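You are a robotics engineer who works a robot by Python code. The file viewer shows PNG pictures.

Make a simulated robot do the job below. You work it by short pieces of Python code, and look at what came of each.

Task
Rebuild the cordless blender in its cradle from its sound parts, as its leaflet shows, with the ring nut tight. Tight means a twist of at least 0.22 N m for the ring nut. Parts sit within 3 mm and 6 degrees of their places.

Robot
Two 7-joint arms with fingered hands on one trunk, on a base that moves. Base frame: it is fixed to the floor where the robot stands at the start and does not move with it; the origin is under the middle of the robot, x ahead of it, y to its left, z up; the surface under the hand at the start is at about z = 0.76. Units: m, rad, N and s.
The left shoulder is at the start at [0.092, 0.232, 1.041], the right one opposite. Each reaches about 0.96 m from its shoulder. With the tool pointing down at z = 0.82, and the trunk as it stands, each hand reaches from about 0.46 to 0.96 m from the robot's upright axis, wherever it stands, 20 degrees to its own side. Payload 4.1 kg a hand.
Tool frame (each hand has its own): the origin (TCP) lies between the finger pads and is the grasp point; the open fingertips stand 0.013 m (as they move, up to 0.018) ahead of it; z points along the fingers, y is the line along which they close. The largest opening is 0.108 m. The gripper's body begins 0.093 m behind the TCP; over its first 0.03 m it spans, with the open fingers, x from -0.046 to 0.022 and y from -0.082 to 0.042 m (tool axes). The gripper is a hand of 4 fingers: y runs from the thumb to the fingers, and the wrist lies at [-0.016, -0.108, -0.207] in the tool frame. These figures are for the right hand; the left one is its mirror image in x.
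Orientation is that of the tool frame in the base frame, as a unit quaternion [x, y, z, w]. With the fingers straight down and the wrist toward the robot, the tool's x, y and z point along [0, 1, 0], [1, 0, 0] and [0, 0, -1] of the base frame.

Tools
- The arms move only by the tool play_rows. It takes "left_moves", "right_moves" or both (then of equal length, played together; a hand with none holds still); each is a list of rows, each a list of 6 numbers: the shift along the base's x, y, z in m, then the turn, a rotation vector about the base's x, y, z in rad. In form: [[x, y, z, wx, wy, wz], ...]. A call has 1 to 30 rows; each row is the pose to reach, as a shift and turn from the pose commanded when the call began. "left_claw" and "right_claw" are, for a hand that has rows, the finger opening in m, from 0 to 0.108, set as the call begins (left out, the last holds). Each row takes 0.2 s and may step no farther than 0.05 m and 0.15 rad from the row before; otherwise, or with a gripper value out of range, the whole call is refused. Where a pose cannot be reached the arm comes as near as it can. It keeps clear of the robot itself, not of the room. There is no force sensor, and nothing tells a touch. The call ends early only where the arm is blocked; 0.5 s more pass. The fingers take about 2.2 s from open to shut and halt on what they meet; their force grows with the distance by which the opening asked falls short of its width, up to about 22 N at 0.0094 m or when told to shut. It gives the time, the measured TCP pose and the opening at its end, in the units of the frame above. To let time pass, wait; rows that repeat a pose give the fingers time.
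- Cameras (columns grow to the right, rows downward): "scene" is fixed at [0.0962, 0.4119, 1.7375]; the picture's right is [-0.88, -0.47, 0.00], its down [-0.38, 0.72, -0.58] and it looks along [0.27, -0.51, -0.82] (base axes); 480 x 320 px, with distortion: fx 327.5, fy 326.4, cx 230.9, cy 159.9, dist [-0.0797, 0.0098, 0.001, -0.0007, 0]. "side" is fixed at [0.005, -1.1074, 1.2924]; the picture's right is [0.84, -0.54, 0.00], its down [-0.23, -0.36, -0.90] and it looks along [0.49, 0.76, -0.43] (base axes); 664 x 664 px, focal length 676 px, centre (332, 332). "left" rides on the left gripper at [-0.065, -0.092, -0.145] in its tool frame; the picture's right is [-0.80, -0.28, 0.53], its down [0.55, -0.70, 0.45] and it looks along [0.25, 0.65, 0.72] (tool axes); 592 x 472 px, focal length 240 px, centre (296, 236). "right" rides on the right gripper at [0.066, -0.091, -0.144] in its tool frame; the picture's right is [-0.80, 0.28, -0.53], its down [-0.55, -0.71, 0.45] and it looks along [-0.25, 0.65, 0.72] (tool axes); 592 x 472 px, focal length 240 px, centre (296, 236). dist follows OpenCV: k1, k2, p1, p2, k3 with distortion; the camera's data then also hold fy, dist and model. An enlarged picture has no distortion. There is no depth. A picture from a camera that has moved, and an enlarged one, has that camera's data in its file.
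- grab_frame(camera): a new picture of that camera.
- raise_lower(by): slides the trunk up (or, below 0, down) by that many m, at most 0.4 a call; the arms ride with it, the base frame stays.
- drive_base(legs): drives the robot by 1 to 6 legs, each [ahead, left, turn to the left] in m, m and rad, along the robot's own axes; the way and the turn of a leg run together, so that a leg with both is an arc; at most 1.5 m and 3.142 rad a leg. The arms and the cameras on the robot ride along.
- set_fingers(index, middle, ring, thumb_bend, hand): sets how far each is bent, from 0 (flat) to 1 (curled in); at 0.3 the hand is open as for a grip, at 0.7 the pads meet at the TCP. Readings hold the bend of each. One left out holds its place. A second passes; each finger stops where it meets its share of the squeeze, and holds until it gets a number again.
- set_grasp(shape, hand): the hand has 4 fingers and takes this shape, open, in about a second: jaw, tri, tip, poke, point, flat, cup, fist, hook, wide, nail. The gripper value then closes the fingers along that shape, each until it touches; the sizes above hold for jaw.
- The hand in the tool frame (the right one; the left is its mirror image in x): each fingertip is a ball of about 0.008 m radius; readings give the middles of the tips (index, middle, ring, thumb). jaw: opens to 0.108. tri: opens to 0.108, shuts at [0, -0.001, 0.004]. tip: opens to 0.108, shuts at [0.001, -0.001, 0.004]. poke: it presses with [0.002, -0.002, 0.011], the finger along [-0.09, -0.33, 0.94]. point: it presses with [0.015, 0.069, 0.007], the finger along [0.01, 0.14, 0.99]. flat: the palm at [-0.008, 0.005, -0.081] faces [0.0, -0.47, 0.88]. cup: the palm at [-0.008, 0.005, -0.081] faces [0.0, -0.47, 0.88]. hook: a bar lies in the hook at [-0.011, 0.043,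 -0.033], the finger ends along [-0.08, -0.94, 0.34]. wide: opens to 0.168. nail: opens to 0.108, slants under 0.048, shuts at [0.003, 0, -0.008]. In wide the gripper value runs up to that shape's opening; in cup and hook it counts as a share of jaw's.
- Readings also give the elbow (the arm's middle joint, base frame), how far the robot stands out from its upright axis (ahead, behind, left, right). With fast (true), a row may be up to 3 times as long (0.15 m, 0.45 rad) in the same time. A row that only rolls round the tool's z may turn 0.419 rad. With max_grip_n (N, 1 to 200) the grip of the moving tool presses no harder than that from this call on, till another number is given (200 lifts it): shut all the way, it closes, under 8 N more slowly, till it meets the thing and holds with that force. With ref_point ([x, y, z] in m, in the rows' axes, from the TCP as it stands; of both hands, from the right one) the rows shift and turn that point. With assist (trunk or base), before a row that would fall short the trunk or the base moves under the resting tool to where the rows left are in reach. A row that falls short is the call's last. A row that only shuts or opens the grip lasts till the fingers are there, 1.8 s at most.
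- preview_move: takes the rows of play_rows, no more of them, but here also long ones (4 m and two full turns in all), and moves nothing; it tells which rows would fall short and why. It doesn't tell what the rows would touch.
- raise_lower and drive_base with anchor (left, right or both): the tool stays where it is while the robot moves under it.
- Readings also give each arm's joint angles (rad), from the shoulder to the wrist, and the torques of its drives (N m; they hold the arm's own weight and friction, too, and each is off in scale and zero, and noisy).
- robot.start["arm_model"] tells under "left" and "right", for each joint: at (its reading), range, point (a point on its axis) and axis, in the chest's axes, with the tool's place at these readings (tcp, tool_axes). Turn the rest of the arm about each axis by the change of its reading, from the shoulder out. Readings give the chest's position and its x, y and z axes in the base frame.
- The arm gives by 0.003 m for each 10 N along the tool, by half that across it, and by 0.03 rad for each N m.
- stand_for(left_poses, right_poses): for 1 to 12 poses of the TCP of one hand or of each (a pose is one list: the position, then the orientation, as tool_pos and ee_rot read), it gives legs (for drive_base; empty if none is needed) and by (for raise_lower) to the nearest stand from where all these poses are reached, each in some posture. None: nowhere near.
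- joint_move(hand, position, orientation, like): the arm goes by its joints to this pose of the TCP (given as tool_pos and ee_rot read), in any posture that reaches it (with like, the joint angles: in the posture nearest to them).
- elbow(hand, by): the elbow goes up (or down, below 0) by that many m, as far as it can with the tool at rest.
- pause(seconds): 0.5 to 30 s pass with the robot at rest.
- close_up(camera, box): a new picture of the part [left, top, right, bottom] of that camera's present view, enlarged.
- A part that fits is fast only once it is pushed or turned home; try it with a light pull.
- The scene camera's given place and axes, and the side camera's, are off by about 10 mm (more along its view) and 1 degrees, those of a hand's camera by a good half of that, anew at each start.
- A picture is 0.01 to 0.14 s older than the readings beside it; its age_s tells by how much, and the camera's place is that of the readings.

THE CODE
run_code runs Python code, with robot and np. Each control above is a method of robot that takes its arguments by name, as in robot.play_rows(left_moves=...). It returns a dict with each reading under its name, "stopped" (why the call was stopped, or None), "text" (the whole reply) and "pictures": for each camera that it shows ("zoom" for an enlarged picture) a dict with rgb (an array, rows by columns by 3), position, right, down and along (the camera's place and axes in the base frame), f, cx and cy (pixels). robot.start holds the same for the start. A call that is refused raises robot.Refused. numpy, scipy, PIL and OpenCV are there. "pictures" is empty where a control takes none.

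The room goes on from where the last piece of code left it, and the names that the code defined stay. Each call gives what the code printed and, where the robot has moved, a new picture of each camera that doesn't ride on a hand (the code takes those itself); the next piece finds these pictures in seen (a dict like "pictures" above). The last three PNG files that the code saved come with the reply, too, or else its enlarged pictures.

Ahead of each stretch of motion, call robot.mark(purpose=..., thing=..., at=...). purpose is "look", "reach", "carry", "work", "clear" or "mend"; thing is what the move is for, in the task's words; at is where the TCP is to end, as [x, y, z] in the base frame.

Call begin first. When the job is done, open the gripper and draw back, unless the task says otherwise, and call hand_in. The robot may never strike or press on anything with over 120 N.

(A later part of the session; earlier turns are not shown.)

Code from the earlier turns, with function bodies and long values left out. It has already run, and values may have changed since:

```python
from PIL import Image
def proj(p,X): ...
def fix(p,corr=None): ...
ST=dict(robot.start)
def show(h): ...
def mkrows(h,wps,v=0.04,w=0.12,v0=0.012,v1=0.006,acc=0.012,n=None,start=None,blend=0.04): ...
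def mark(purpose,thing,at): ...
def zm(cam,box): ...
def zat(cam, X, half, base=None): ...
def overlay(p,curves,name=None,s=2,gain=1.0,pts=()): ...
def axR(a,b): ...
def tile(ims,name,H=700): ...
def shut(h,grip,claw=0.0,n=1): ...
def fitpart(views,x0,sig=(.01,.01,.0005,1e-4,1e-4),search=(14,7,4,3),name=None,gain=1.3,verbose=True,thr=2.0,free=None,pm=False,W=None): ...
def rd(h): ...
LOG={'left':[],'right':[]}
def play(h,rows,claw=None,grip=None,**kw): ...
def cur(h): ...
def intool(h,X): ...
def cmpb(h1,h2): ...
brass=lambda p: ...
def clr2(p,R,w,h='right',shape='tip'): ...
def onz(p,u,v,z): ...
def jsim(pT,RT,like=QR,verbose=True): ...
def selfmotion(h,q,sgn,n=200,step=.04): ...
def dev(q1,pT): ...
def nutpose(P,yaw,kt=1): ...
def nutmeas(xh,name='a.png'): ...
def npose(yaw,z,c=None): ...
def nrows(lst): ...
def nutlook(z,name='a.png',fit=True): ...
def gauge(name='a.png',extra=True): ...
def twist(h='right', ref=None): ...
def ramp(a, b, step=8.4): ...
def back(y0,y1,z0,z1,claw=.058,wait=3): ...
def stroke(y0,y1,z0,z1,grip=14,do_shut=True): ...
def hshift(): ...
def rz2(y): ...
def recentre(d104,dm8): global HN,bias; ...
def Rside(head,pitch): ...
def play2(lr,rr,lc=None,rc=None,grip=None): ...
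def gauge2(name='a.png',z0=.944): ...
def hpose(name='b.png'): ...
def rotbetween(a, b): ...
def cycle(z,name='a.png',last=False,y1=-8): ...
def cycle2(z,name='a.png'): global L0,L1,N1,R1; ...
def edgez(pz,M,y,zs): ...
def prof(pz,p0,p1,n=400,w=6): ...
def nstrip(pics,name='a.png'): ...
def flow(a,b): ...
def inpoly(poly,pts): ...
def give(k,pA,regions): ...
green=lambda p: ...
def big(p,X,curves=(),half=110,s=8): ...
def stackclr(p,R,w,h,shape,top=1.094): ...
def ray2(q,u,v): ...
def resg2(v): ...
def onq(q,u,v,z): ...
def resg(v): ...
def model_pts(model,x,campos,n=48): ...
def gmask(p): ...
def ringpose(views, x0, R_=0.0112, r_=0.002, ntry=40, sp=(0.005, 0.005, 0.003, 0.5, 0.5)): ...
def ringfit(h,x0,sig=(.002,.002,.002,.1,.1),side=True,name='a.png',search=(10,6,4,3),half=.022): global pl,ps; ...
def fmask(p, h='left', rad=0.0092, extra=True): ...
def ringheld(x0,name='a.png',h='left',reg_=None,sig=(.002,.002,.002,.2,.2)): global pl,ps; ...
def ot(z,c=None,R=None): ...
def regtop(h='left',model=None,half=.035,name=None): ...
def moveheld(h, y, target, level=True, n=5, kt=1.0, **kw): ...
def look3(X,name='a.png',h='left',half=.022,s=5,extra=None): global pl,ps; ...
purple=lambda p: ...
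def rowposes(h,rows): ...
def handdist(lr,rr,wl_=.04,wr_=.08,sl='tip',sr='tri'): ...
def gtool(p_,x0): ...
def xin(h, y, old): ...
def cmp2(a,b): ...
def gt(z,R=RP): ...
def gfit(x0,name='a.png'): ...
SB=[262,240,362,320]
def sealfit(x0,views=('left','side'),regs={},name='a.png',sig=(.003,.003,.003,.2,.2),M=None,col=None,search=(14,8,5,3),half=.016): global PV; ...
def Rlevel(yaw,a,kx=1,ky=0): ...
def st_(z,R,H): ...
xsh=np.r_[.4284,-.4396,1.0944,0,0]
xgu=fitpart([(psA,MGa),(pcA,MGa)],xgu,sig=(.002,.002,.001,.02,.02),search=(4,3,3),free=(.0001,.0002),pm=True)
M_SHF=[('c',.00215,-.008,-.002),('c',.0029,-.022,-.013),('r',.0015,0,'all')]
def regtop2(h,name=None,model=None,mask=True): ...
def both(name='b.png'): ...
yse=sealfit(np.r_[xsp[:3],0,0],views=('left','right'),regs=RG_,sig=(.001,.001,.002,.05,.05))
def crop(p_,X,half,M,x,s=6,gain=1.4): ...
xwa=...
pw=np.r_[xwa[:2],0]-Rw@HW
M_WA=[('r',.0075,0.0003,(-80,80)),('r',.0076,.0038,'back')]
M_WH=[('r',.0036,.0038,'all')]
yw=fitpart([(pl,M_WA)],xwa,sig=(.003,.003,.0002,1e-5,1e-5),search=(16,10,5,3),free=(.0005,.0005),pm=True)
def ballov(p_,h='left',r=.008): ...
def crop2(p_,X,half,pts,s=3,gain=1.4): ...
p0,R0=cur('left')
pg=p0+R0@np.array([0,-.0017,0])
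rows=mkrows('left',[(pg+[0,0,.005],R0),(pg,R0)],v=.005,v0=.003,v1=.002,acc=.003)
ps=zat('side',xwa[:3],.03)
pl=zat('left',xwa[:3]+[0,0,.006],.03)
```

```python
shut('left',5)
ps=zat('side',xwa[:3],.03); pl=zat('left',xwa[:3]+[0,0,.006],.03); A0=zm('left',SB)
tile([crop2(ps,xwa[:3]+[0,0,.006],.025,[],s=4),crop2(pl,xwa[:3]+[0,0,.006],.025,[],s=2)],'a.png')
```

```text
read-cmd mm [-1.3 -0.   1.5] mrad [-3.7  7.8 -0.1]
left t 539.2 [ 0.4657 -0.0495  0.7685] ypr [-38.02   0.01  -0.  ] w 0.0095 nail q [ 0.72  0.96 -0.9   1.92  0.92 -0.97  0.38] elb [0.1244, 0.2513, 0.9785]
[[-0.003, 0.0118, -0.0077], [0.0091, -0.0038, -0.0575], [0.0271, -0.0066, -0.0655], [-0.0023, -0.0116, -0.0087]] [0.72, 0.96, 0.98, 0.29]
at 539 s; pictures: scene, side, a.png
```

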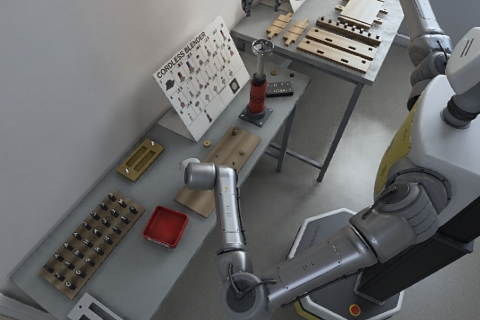

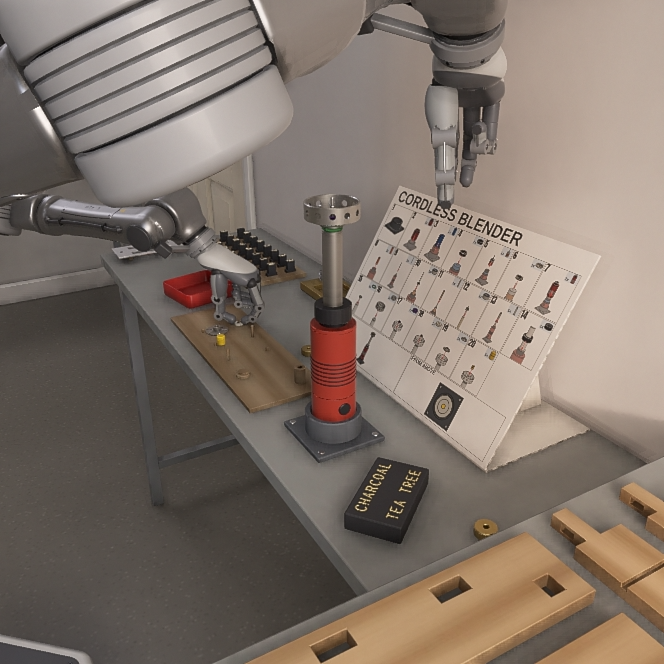

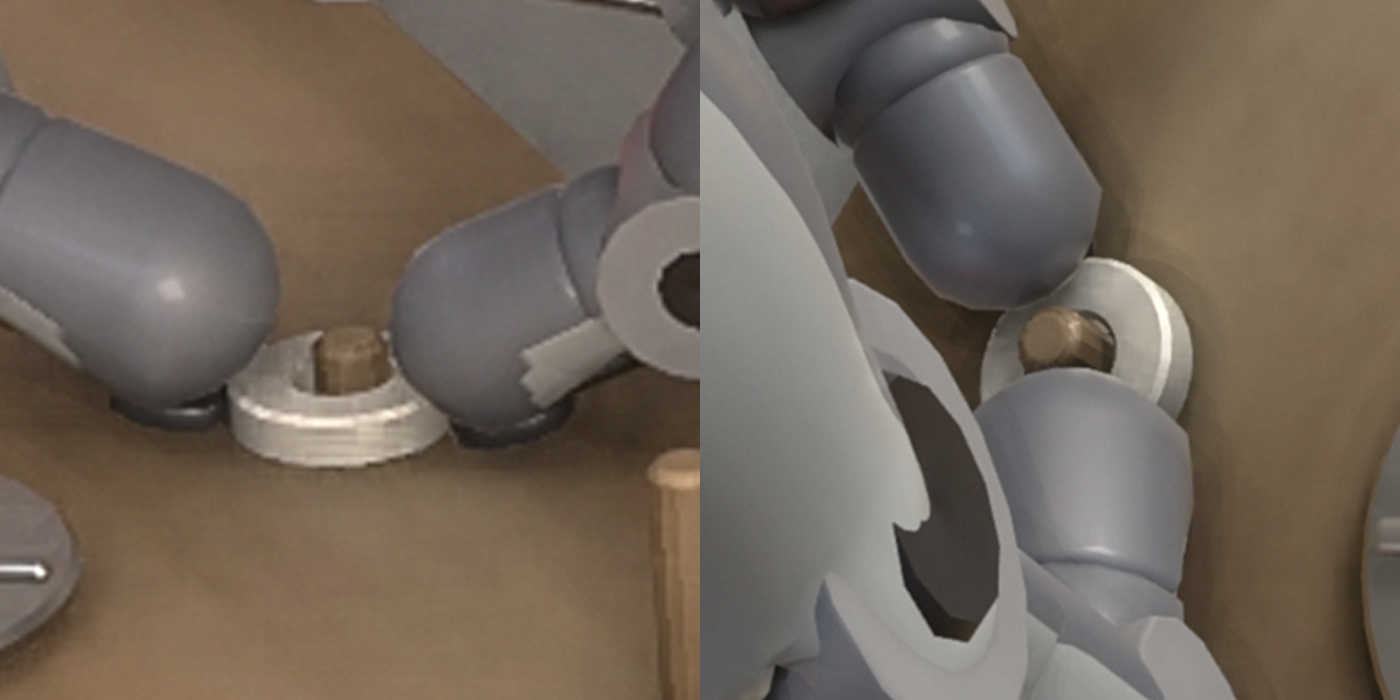

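```python
mark('carry','washer',[xsh[0],xsh[1],1.0865])
p0,R0=cur('left'); d=R0@np.array([0,.0004,0])
rows=[list(d+[0,0,z])+[0,0,0] for z in (.002,.006,.012,.02,.028,.032)]
play('left',rows); show('left'); print(ST['left_fingertips'])
A1=zm('left',SB)
M_WA=[('r',.0079,0.0003,(-80,80)),('r',.0079,.0038,'back'),('c',.008,.0008,.0032)]
white=lambda p:p
def wfit(x0,views=('left','side'),regs={},M=None,extra=M_WH,name='a.png',sig=(.003,.003,.003,.2,.2),search=(12,8,5,3),half=.016,col=lambda p:p,zc=.002,rad=.0086):
    global PV
    M=M or M_WA; PV=[]
    for v in views:
        p_=zat(v,x0[:3]+[0,0,zc],half)
        if v in regs: p_['position']=np.array(p_['position'])+regs[v]
        PV.append(fmask(p_,rad=rad,extra=False))
    y=fitpart([(col(p_),M[p_['cam']] if isinstance(M,dict) else M) for p_ in PV],x0,sig=sig,search=search); print('in tool',intool('left',y),'axis in tool',np.round(np.degrees(axR(y[3],y[4])[:,2]@rd('left')[1])[:2],1))
    tile([crop(p_,y[:3]+[0,0,zc],half*1.15,(M[p_['cam']] if isinstance(M,dict) else M)+extra,y,s=4) for p_ in PV],name); return y
y=wfit(np.r_[xwa[:3]+[-.0005,.0005,.031],0,0])
Image.fromarray(cmp2(A0,A1)).save('c.png')
```

```text
read-cmd mm [-1.   0.4  1.3] mrad [-0.1  5.1 -1.9]
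left t 540.9 [ 0.466  -0.0497  0.8005] ypr [-38.02   0.01  -0.  ] w 0.0075 nail q [ 0.76  0.99 -0.87  1.96  0.97 -1.01  0.4 ] elb [0.1294, 0.2552, 0.9918]
[[-0.0028, 0.012, -0.0068], [0.0097, -0.0041, -0.0591], [0.0267, -0.0056, -0.0668], [-0.0015, -0.0116, -0.0092]]
fit [ 0.4655 -0.0524  0.7992] tilt deg [-1.86 -5.38] med px [('left', 0.47, 21), ('side', 0.39, 33)]
in tool [-2.3  1.8  1.5 -2.4  1.2  1.3] axis in tool [-5.4  1.7]
at 541 s; pictures: scene, side, a.png, c.png
```

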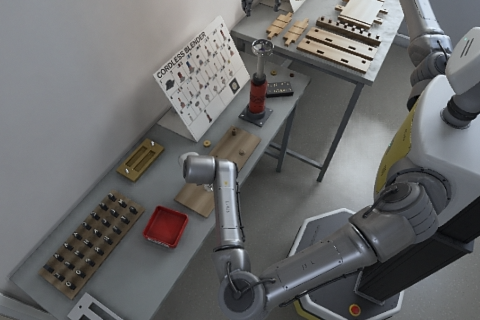

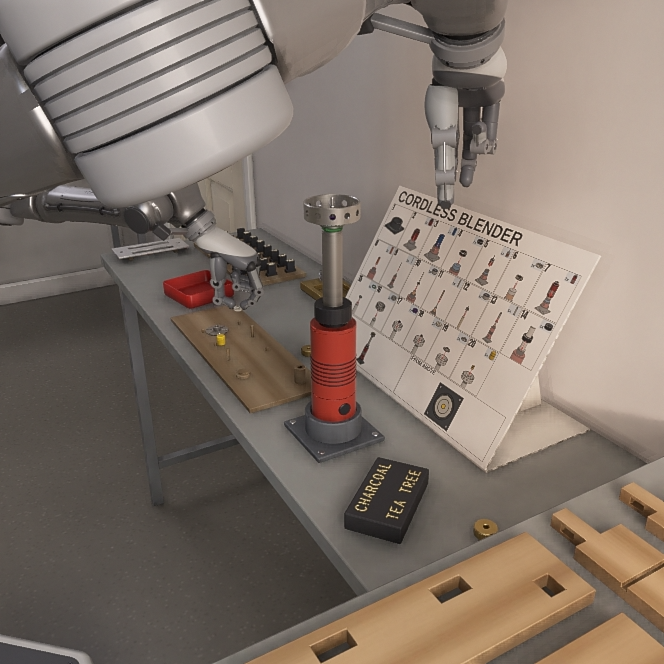

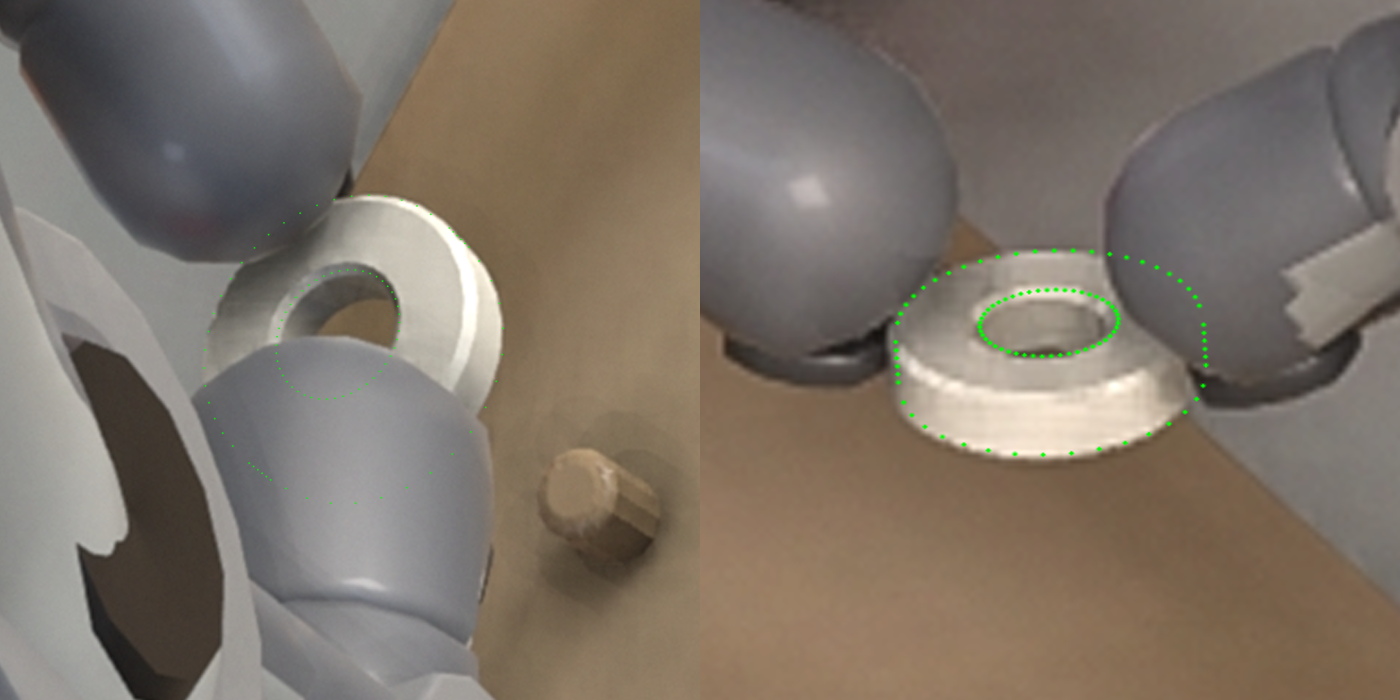

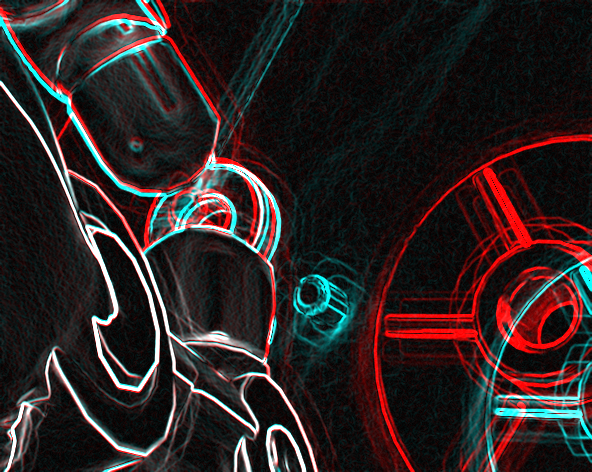

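```python
HWA=np.array([-.0022,.0013,.0014]); Rl=Rlevel(-38,np.radians([-5.4,1.7]))
end=st_(xsh[2]+.0045,Rl,HWA); p0,R0=cur('left')
wps=[(np.array([.462,-.09,.88]),R0),(np.array([.445,-.31,1.085]),Rl),(end[0]+[0,.03,.016],Rl),(end[0]+[0,0,.010],Rl),end]
rows=mkrows('left',wps,v0=.008,v1=.003); print(len(rows))
PP=rowposes('left',rows); print([stackclr(p,R,.008,'left','tip') for p,R in PP]); print([np.round(p,3) for p,R in PP[-6:]])
old=rd('left')
play('left',rows); show('left')
A2=zm('left',SB)
RG_=both(); y=wfit(xin('left',y,old),views=('left','side','right'),regs=RG_); print((y[:3]-xsh[:3])*1e3)
Image.fromarray(cmp2(A1,A2)).save('c.png')
```

```text
17
[315, 304, 286, 262, 235, 207, 180, 152, 124, 97, 67, 36, 11, 12, 6, 5, -2]
[array([ 0.439, -0.347,  1.097]), array([ 0.434, -0.379,  1.107]), array([ 0.43 , -0.405,  1.113]), array([ 0.429, -0.425,  1.112]), array([ 0.429, -0.437,  1.106]), array([ 0.429, -0.437,  1.1  ])]
  read-cmd mm [ 1.6 -0.5 -0.5] mrad [-2.6 -0.9 -1.2]
left t 544.8 [ 0.4288 -0.437   1.1001] ypr [-37.99  -0.    -5.38] w 0.0074 nail q [ 1.57  0.34 -0.9   1.68  1.14 -1.48  0.94] elb [0.2948, -0.0359, 1.1554]
   left cam shift [-0.15  0.4  -0.77]
   right cam shift [0.97 0.48 1.63]
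fit [ 0.4296 -0.4401  1.0963] tilt deg [4.02 2.4 ] med px [('left', 0.51, 23), ('side', 0.65, 44), ('right', 1.32, 31)]
in tool [-2.5  0.5  2.4 -1.7  2.6  3.9] axis in tool [-1.   1.9]
[ 1.1694 -0.5453  1.9412]
at 545 s; pictures: scene, side, b.png, a.png, c.png
```

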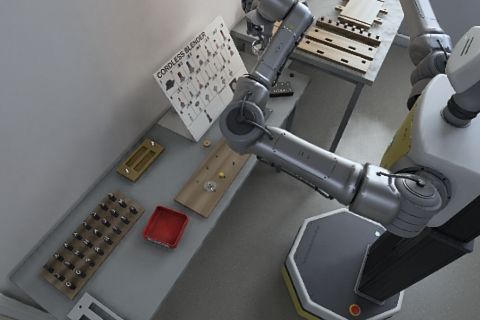

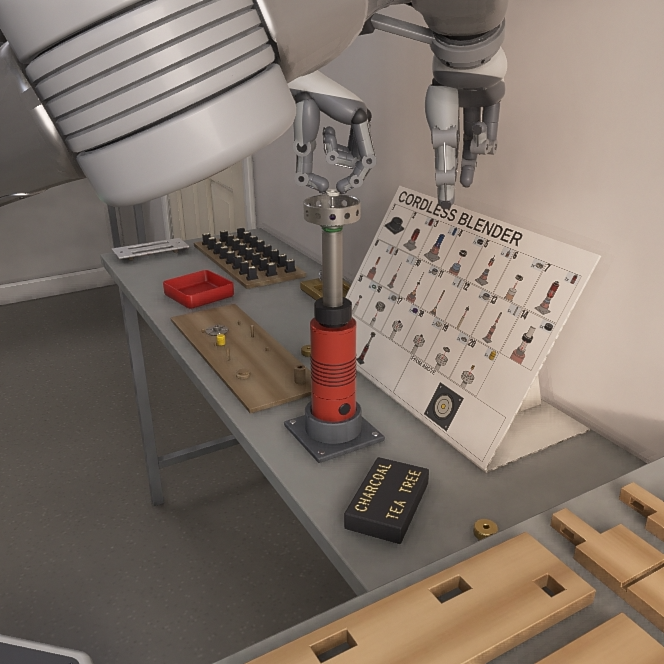

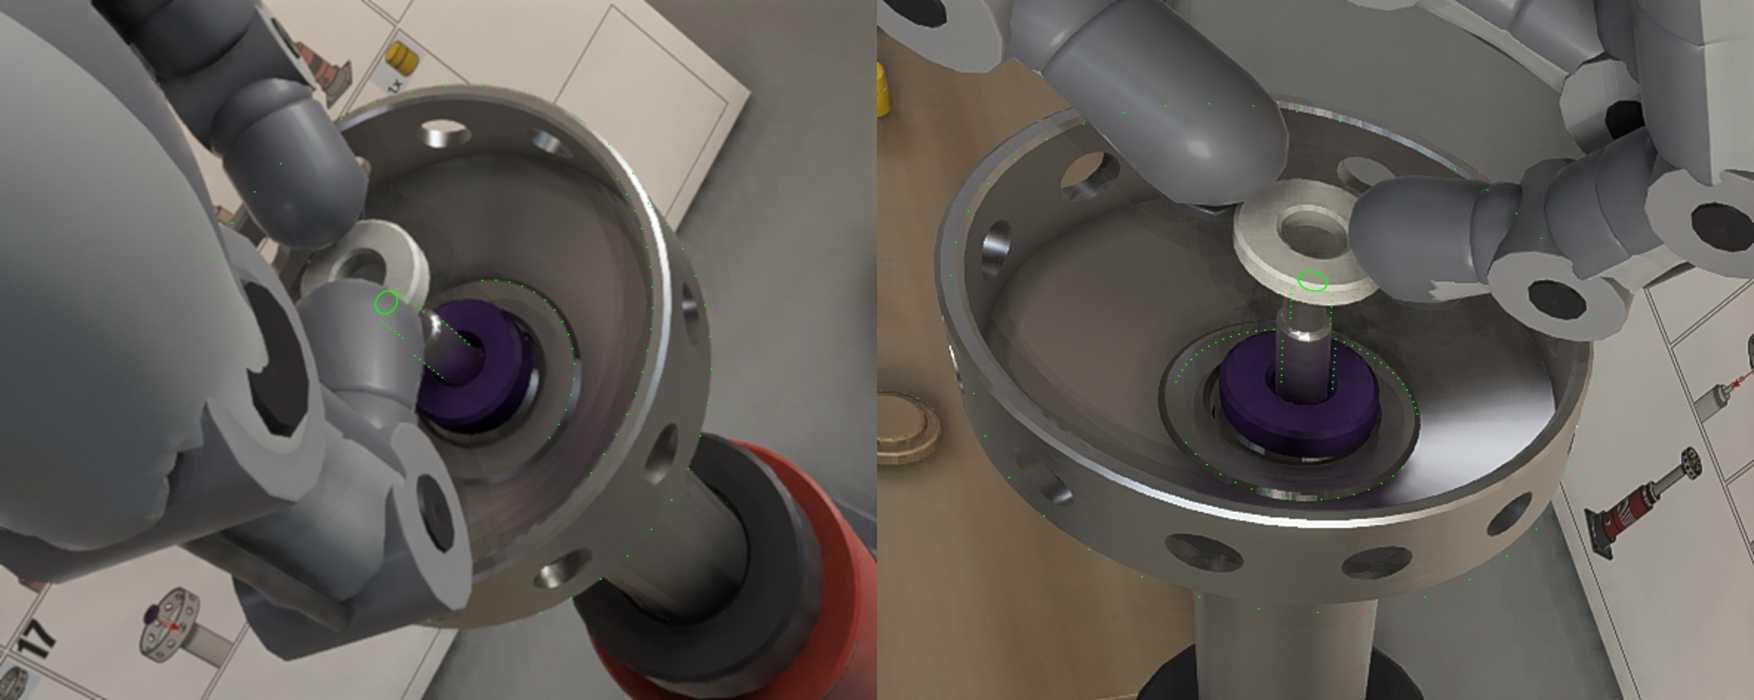

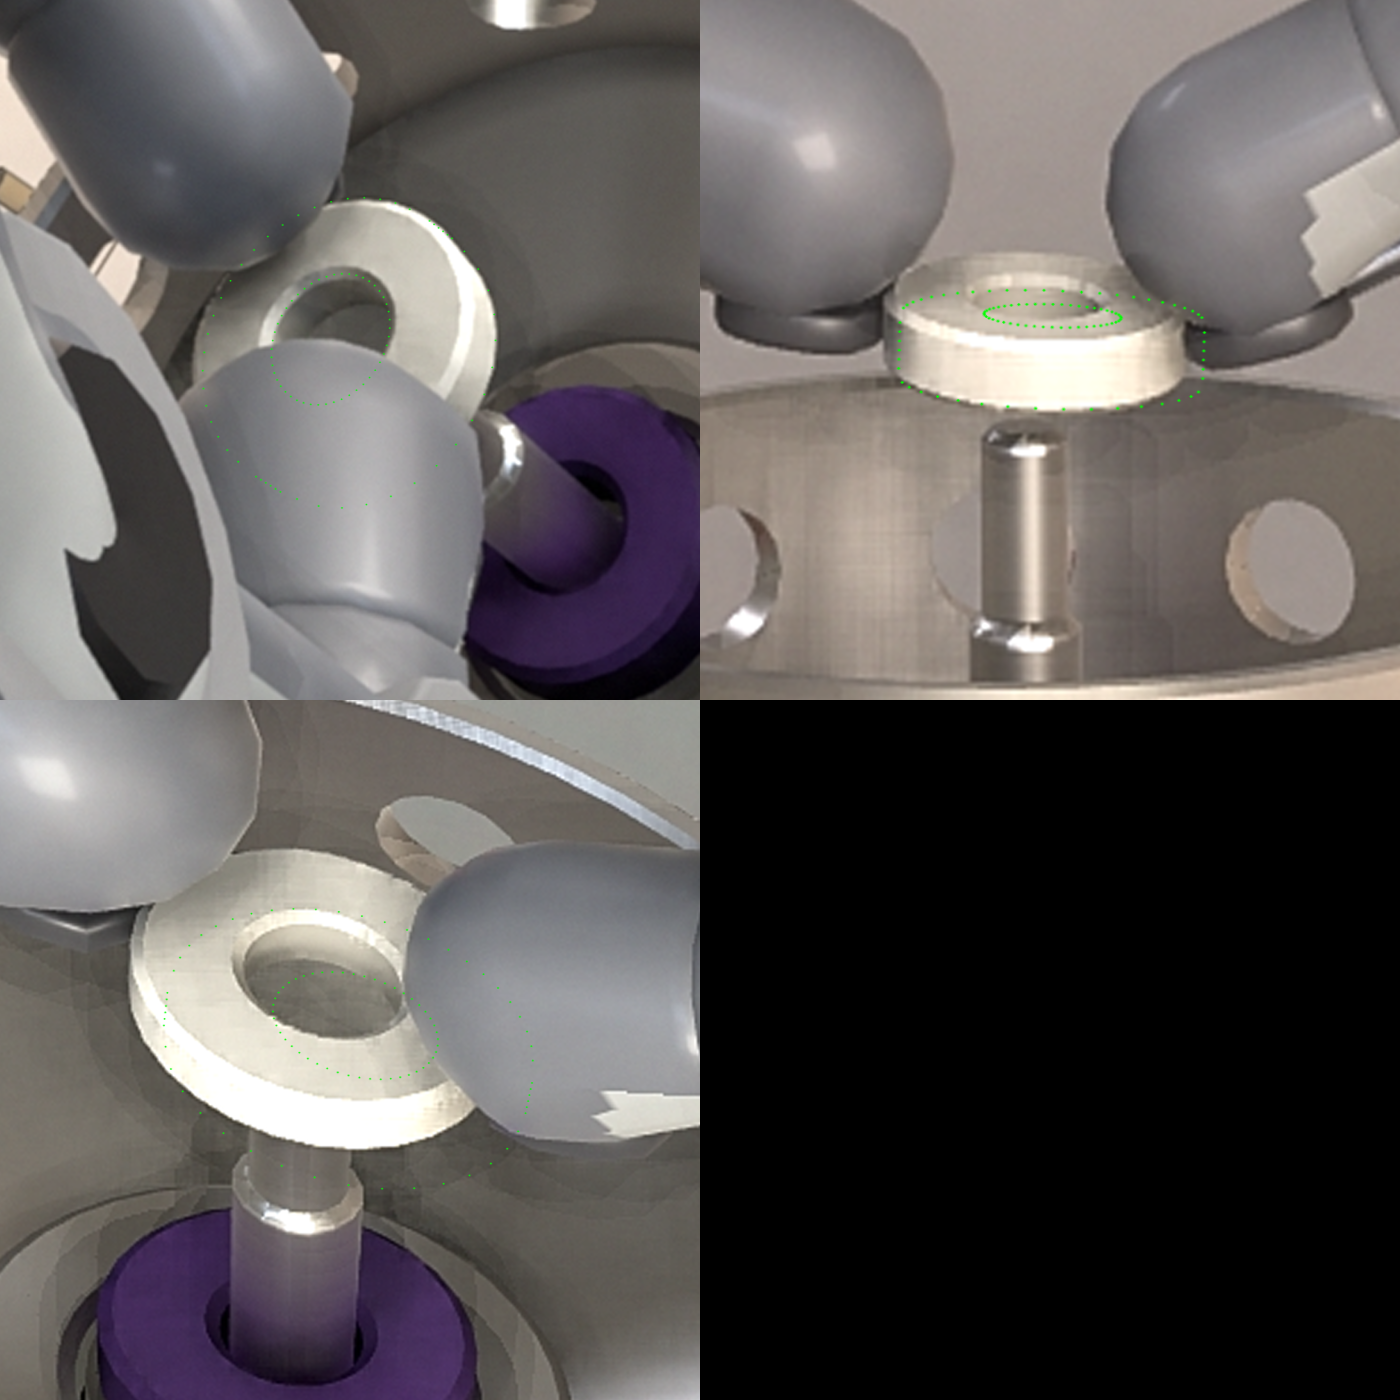

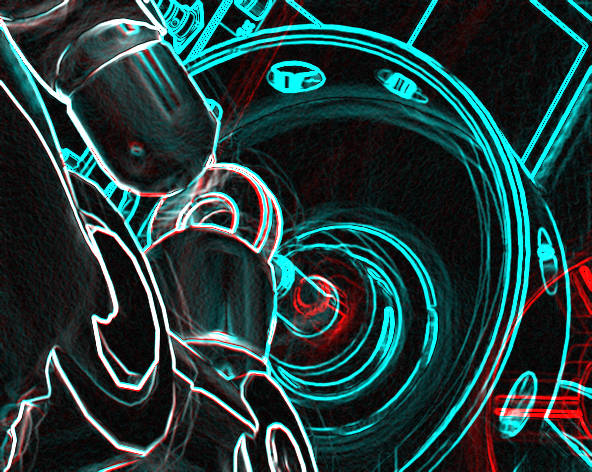

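```python
def shifted(p,d):
    q=dict(p); q['position']=np.array(p['position'])+np.r_[d[0],d[1],0]; return q
dzs=yse[2]-xgu[2]
def reg3(h,ims,low='seal',frad=.0095,mask=True):
    p_=zat(h,np.r_[xsh[:2],1.078],.047); old=np.array(p_['position'])
    if mask: fmask(p_,rad=frad)
    mg=[('r',.0338,.0274,(60,200)),('r',.0337,.0083,(-30,80)),('r',.0318,.0277,(0,70))] if h=='left' else [('r',.0338,.0274,(95,150)),('r',.0338,.0274,(215,265)),('r',.0337,.0083,(-80,80)),('r',.0318,.0277,(-80,80))]
    V=[(p_,mg)]; ms=[]
    if low=='seal':
        ms=[('r',.0088,.0003+dzs,(-80,80)),('r',.0087,.0055+dzs,(95,150)),('r',.0087,.0055+dzs,(210,265))]; V.append((shifted(purple(p_),xgu[:2]-yse[:2]),ms))
    ya=fitpart(V,xgu,sig=(.0015,.0015,.0015,1e-5,1e-5),search=(12,8,5,3),verbose=False); d=ya[:3]-xgu[:3]; p_['position']=old-d; print('  ',h,'cam shift',np.round(-d*1e3,2))
    ims.append(overlay(p_,[model_pts(mg,xgu,fix(p_)['position'])[0],model_pts(M_SHF,xsh,fix(p_)['position'])[0]]+([model_pts(ms,np.r_[yse[:2],xgu[2],0,0],fix(p_)['position'])[0]] if ms else []),s=2.5))
    return -d
def both3(name='b.png',**k):
    ims=[]; o=dict(left=reg3('left',ims,**k),right=reg3('right',ims,**k)); tile(ims,name); return o
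RG_=both3()
MW={'left':[('r',.0079,.0003,(20,85)),('r',.0079,.0036,(95,130)),('r',.0079,.0036,(200,250))],
    'side':[('r',.0079,.0003,(-80,80)),('c',.008,.0005,.002),('r',.0038,.0038,(120,240))],
    'right':[('r',.0079,.0003,(-80,60)),('r',.0079,.0036,(150,265)),('r',.0039,.0038,(-100,60))]}
y=wfit(np.r_[xsh[:2]+[.0008,.0003],1.0983,0,0],views=('left','side','right'),regs=RG_,M=MW,sig=(.002,.002,.002,.1,.1)); print((y[:3]-xsh[:3])*1e3)
```

```text
left cam shift [-0.16  0.4  -0.74]
   right cam shift [ 1.77  0.43 -0.42]
fit [ 0.4291 -0.4397  1.0977] tilt deg [ 0.53 -2.1 ] med px [('left', 0.39, 42), ('side', 1.82, 43), ('right', 0.71, 44)]
in tool [-2.6 -0.2  1.  -1.7  1.9  2.5] axis in tool [-6.6  1.9]
[ 0.656  -0.0693  3.3355]
at 545 s; pictures: b.png, a.png
```

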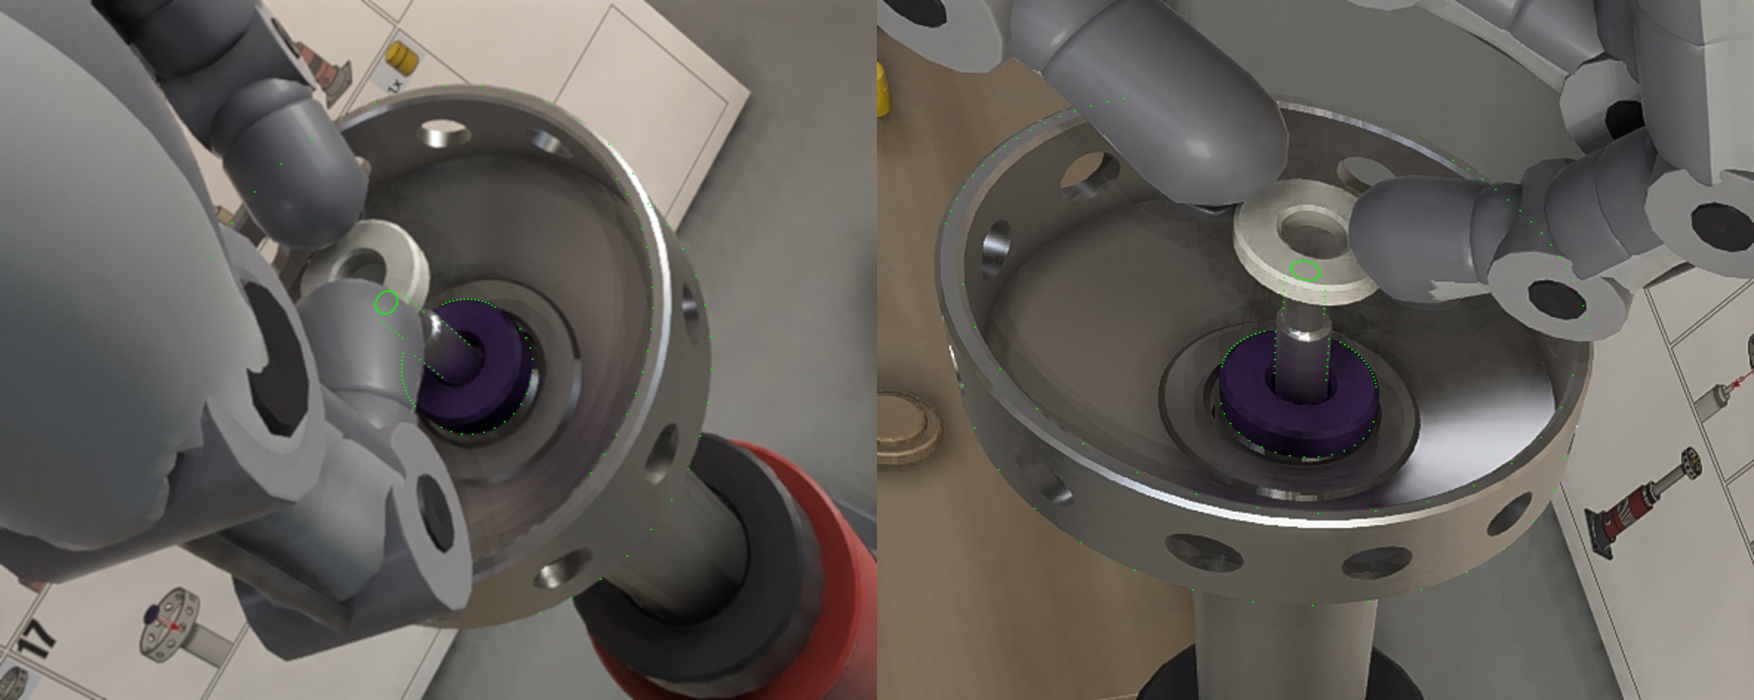

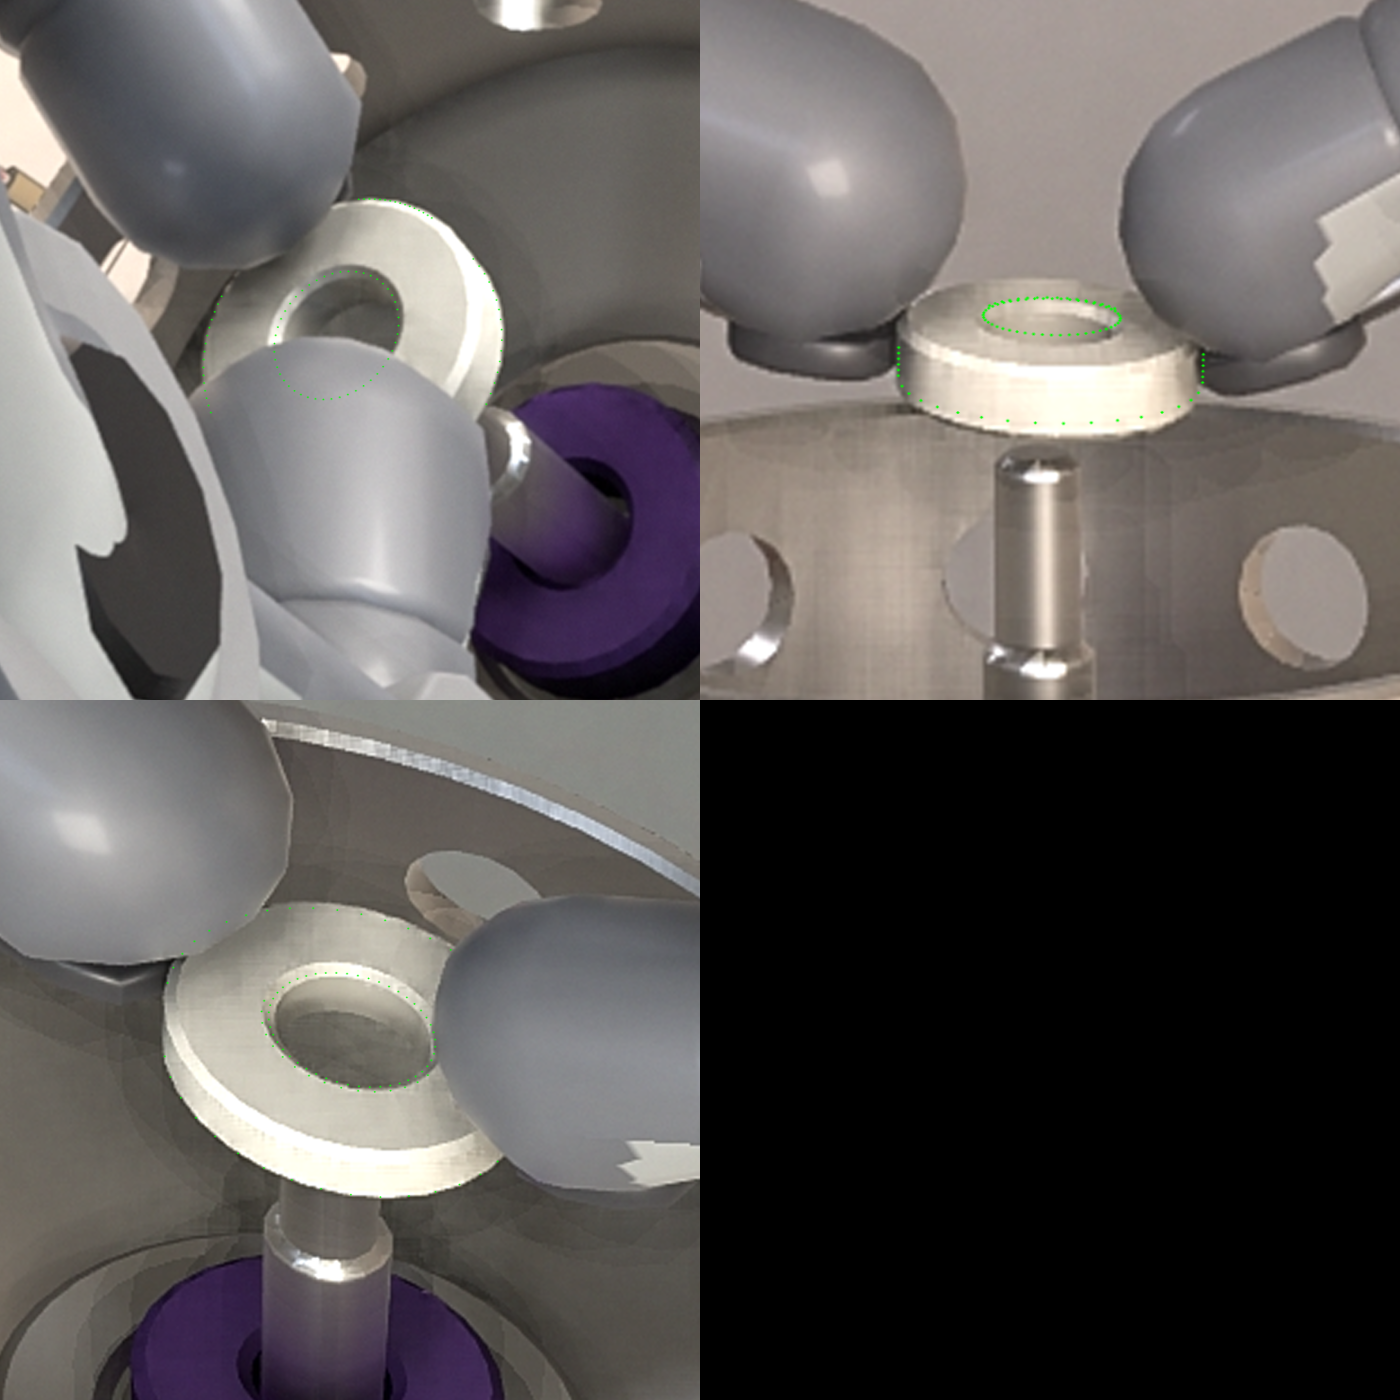

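```python
old=rd('left')
d=np.array([-.0006,.0001,0])
rows=[list(d+[0,0,-z])+[0,0,0] for z in (.0008,.0025,.0045,.0068,.0092,.0115,.0135,.0148)]
play('left',rows); show('left')
RG_=both3(); y=wfit(np.r_[xsh[:2],1.0831,y[3:5]],views=('left','right'),regs=RG_,M=MW,sig=(.002,.002,.002,.1,.1)); print((y[:3]-xsh[:3])*1e3)
p_=zat('side',np.r_[xsh[:2],1.095],.05); tile([overlay(p_,[],s=2,gain=1.3)],'c.png')
```

```text
read-cmd mm [-0.7 -1.2 -0.2] mrad [-2.6 -0.9 -1.2]
left t 546.9 [ 0.4282 -0.4369  1.0853] ypr [-37.99  -0.    -5.38] w 0.0071 nail q [ 1.54  0.34 -0.92  1.7   1.11 -1.47  0.95] elb [0.296, -0.0358, 1.1441]
   left cam shift [-0.58  0.06 -0.38]
   right cam shift [1.71 0.08 0.14]
fit [ 0.4281 -0.4402  1.0833] tilt deg [ 1.52 -3.14] med px [('left', 0.41, 37), ('right', 0.68, 39)]
in tool [-1.4  1.2  0.9 -2.5  2.   2.3] axis in tool [-6.8  3.3]
[ -0.3166  -0.6232 -11.1452]
at 547 s; pictures: scene, side, b.png, a.png, c.png
```

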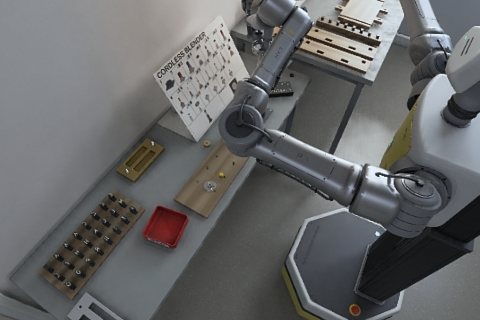

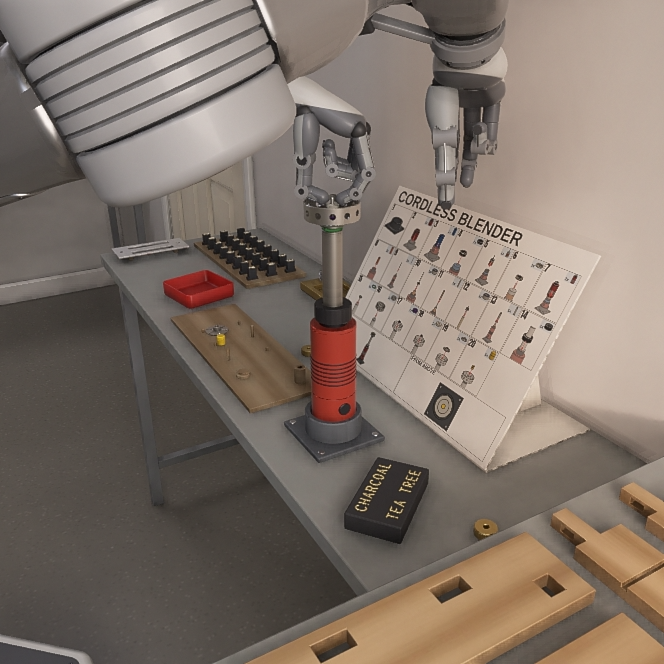

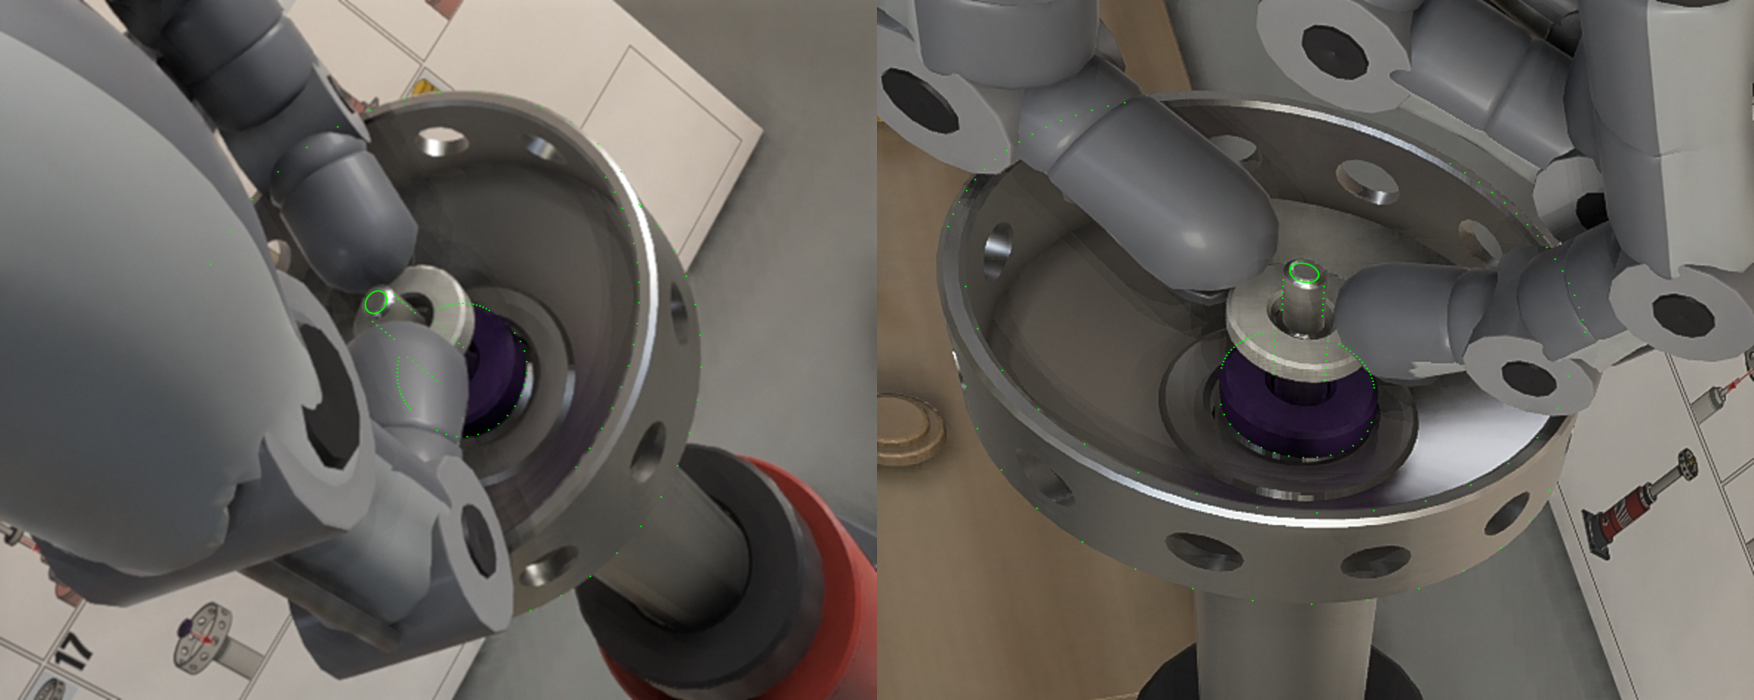

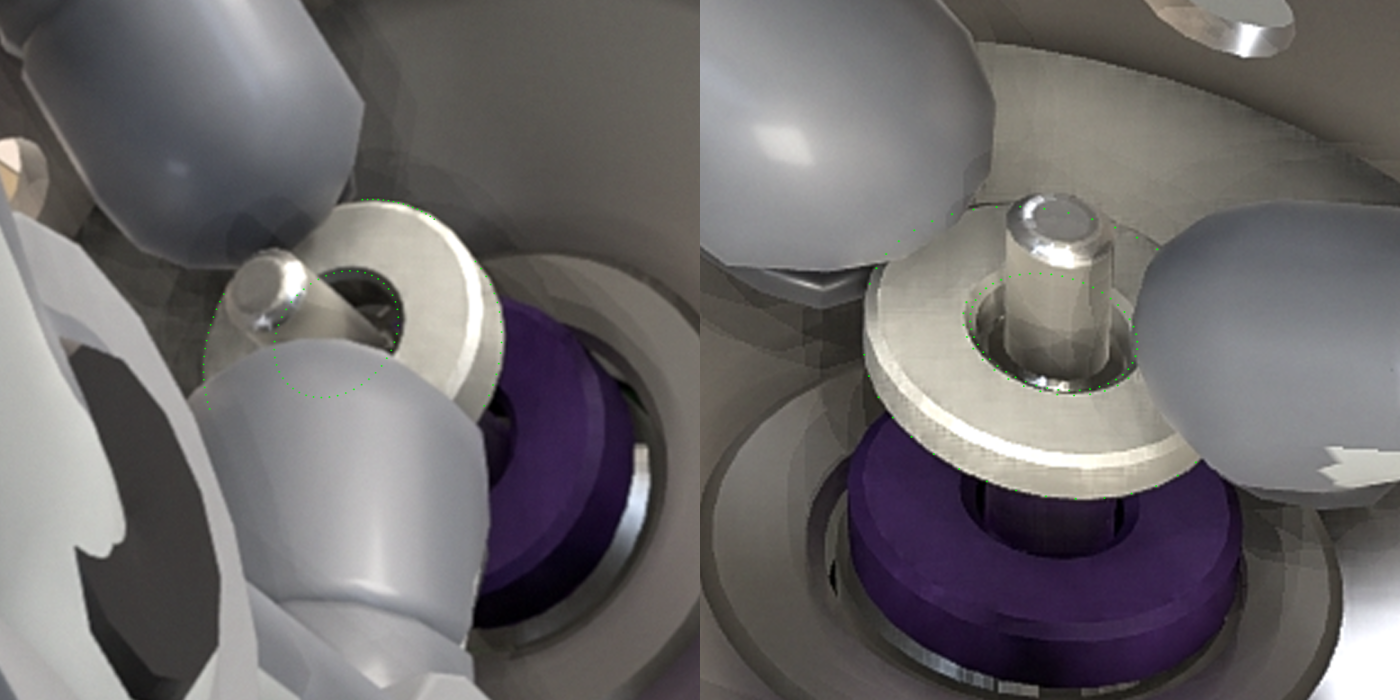

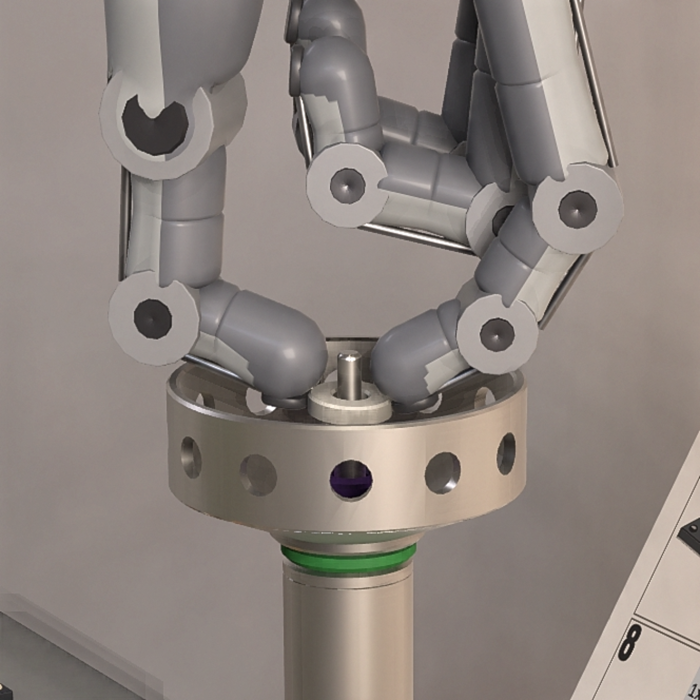

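```python
mark('clear','washer',list(cur('left')[0]+[0,0,.014]))
rows=[[0,0,.0003,0,0,0]]*3+[[0,0,z,0,0,0] for z in (.003,.008,.014)]
play('left',rows,claw=.018); show('left')
RG_=both3()
MW2={'left':[('r',.0079,.0003,(0,85)),('r',.0079,.0036,(95,230))],'right':[('r',.0079,.0003,(-80,80)),('r',.0079,.0036,(95,150)),('r',.0079,.0036,(210,265)),('r',.0039,.0038,(-80,80))]}
ywa=wfit(np.r_[xsh[:2],yse[2]+.0058,0,0],views=('left','right'),regs=RG_,M=MW2,sig=(.001,.001,.002,.05,.05)); print((ywa[:3]-yse[:3])*1e3)
```

```text
read-cmd mm [-0.1 -0.4 -0.2] mrad [-2.6 -0.9 -1.2]
left t 549.0 [ 0.4282 -0.4369  1.0993] ypr [-37.99  -0.    -5.38] w 0.017 nail q [ 1.56  0.34 -0.9   1.68  1.13 -1.48  0.94] elb [0.2932, -0.0346, 1.1563]
   left cam shift [-0.35  0.01 -1.02]
   right cam shift [ 1.71  0.55 -0.95]
fit [ 0.4284 -0.4401  1.0717] tilt deg [0.65 1.44] med px [('left', 0.67, 25), ('right', 0.48, 64)]
in tool [ 0.2  1.4 26.4  0.1  2.1 27.7] axis in tool [-3.8 -0.2]
[ 0.065  -0.0864  5.3571]
at 549 s; pictures: scene, side, b.png, a.png
```

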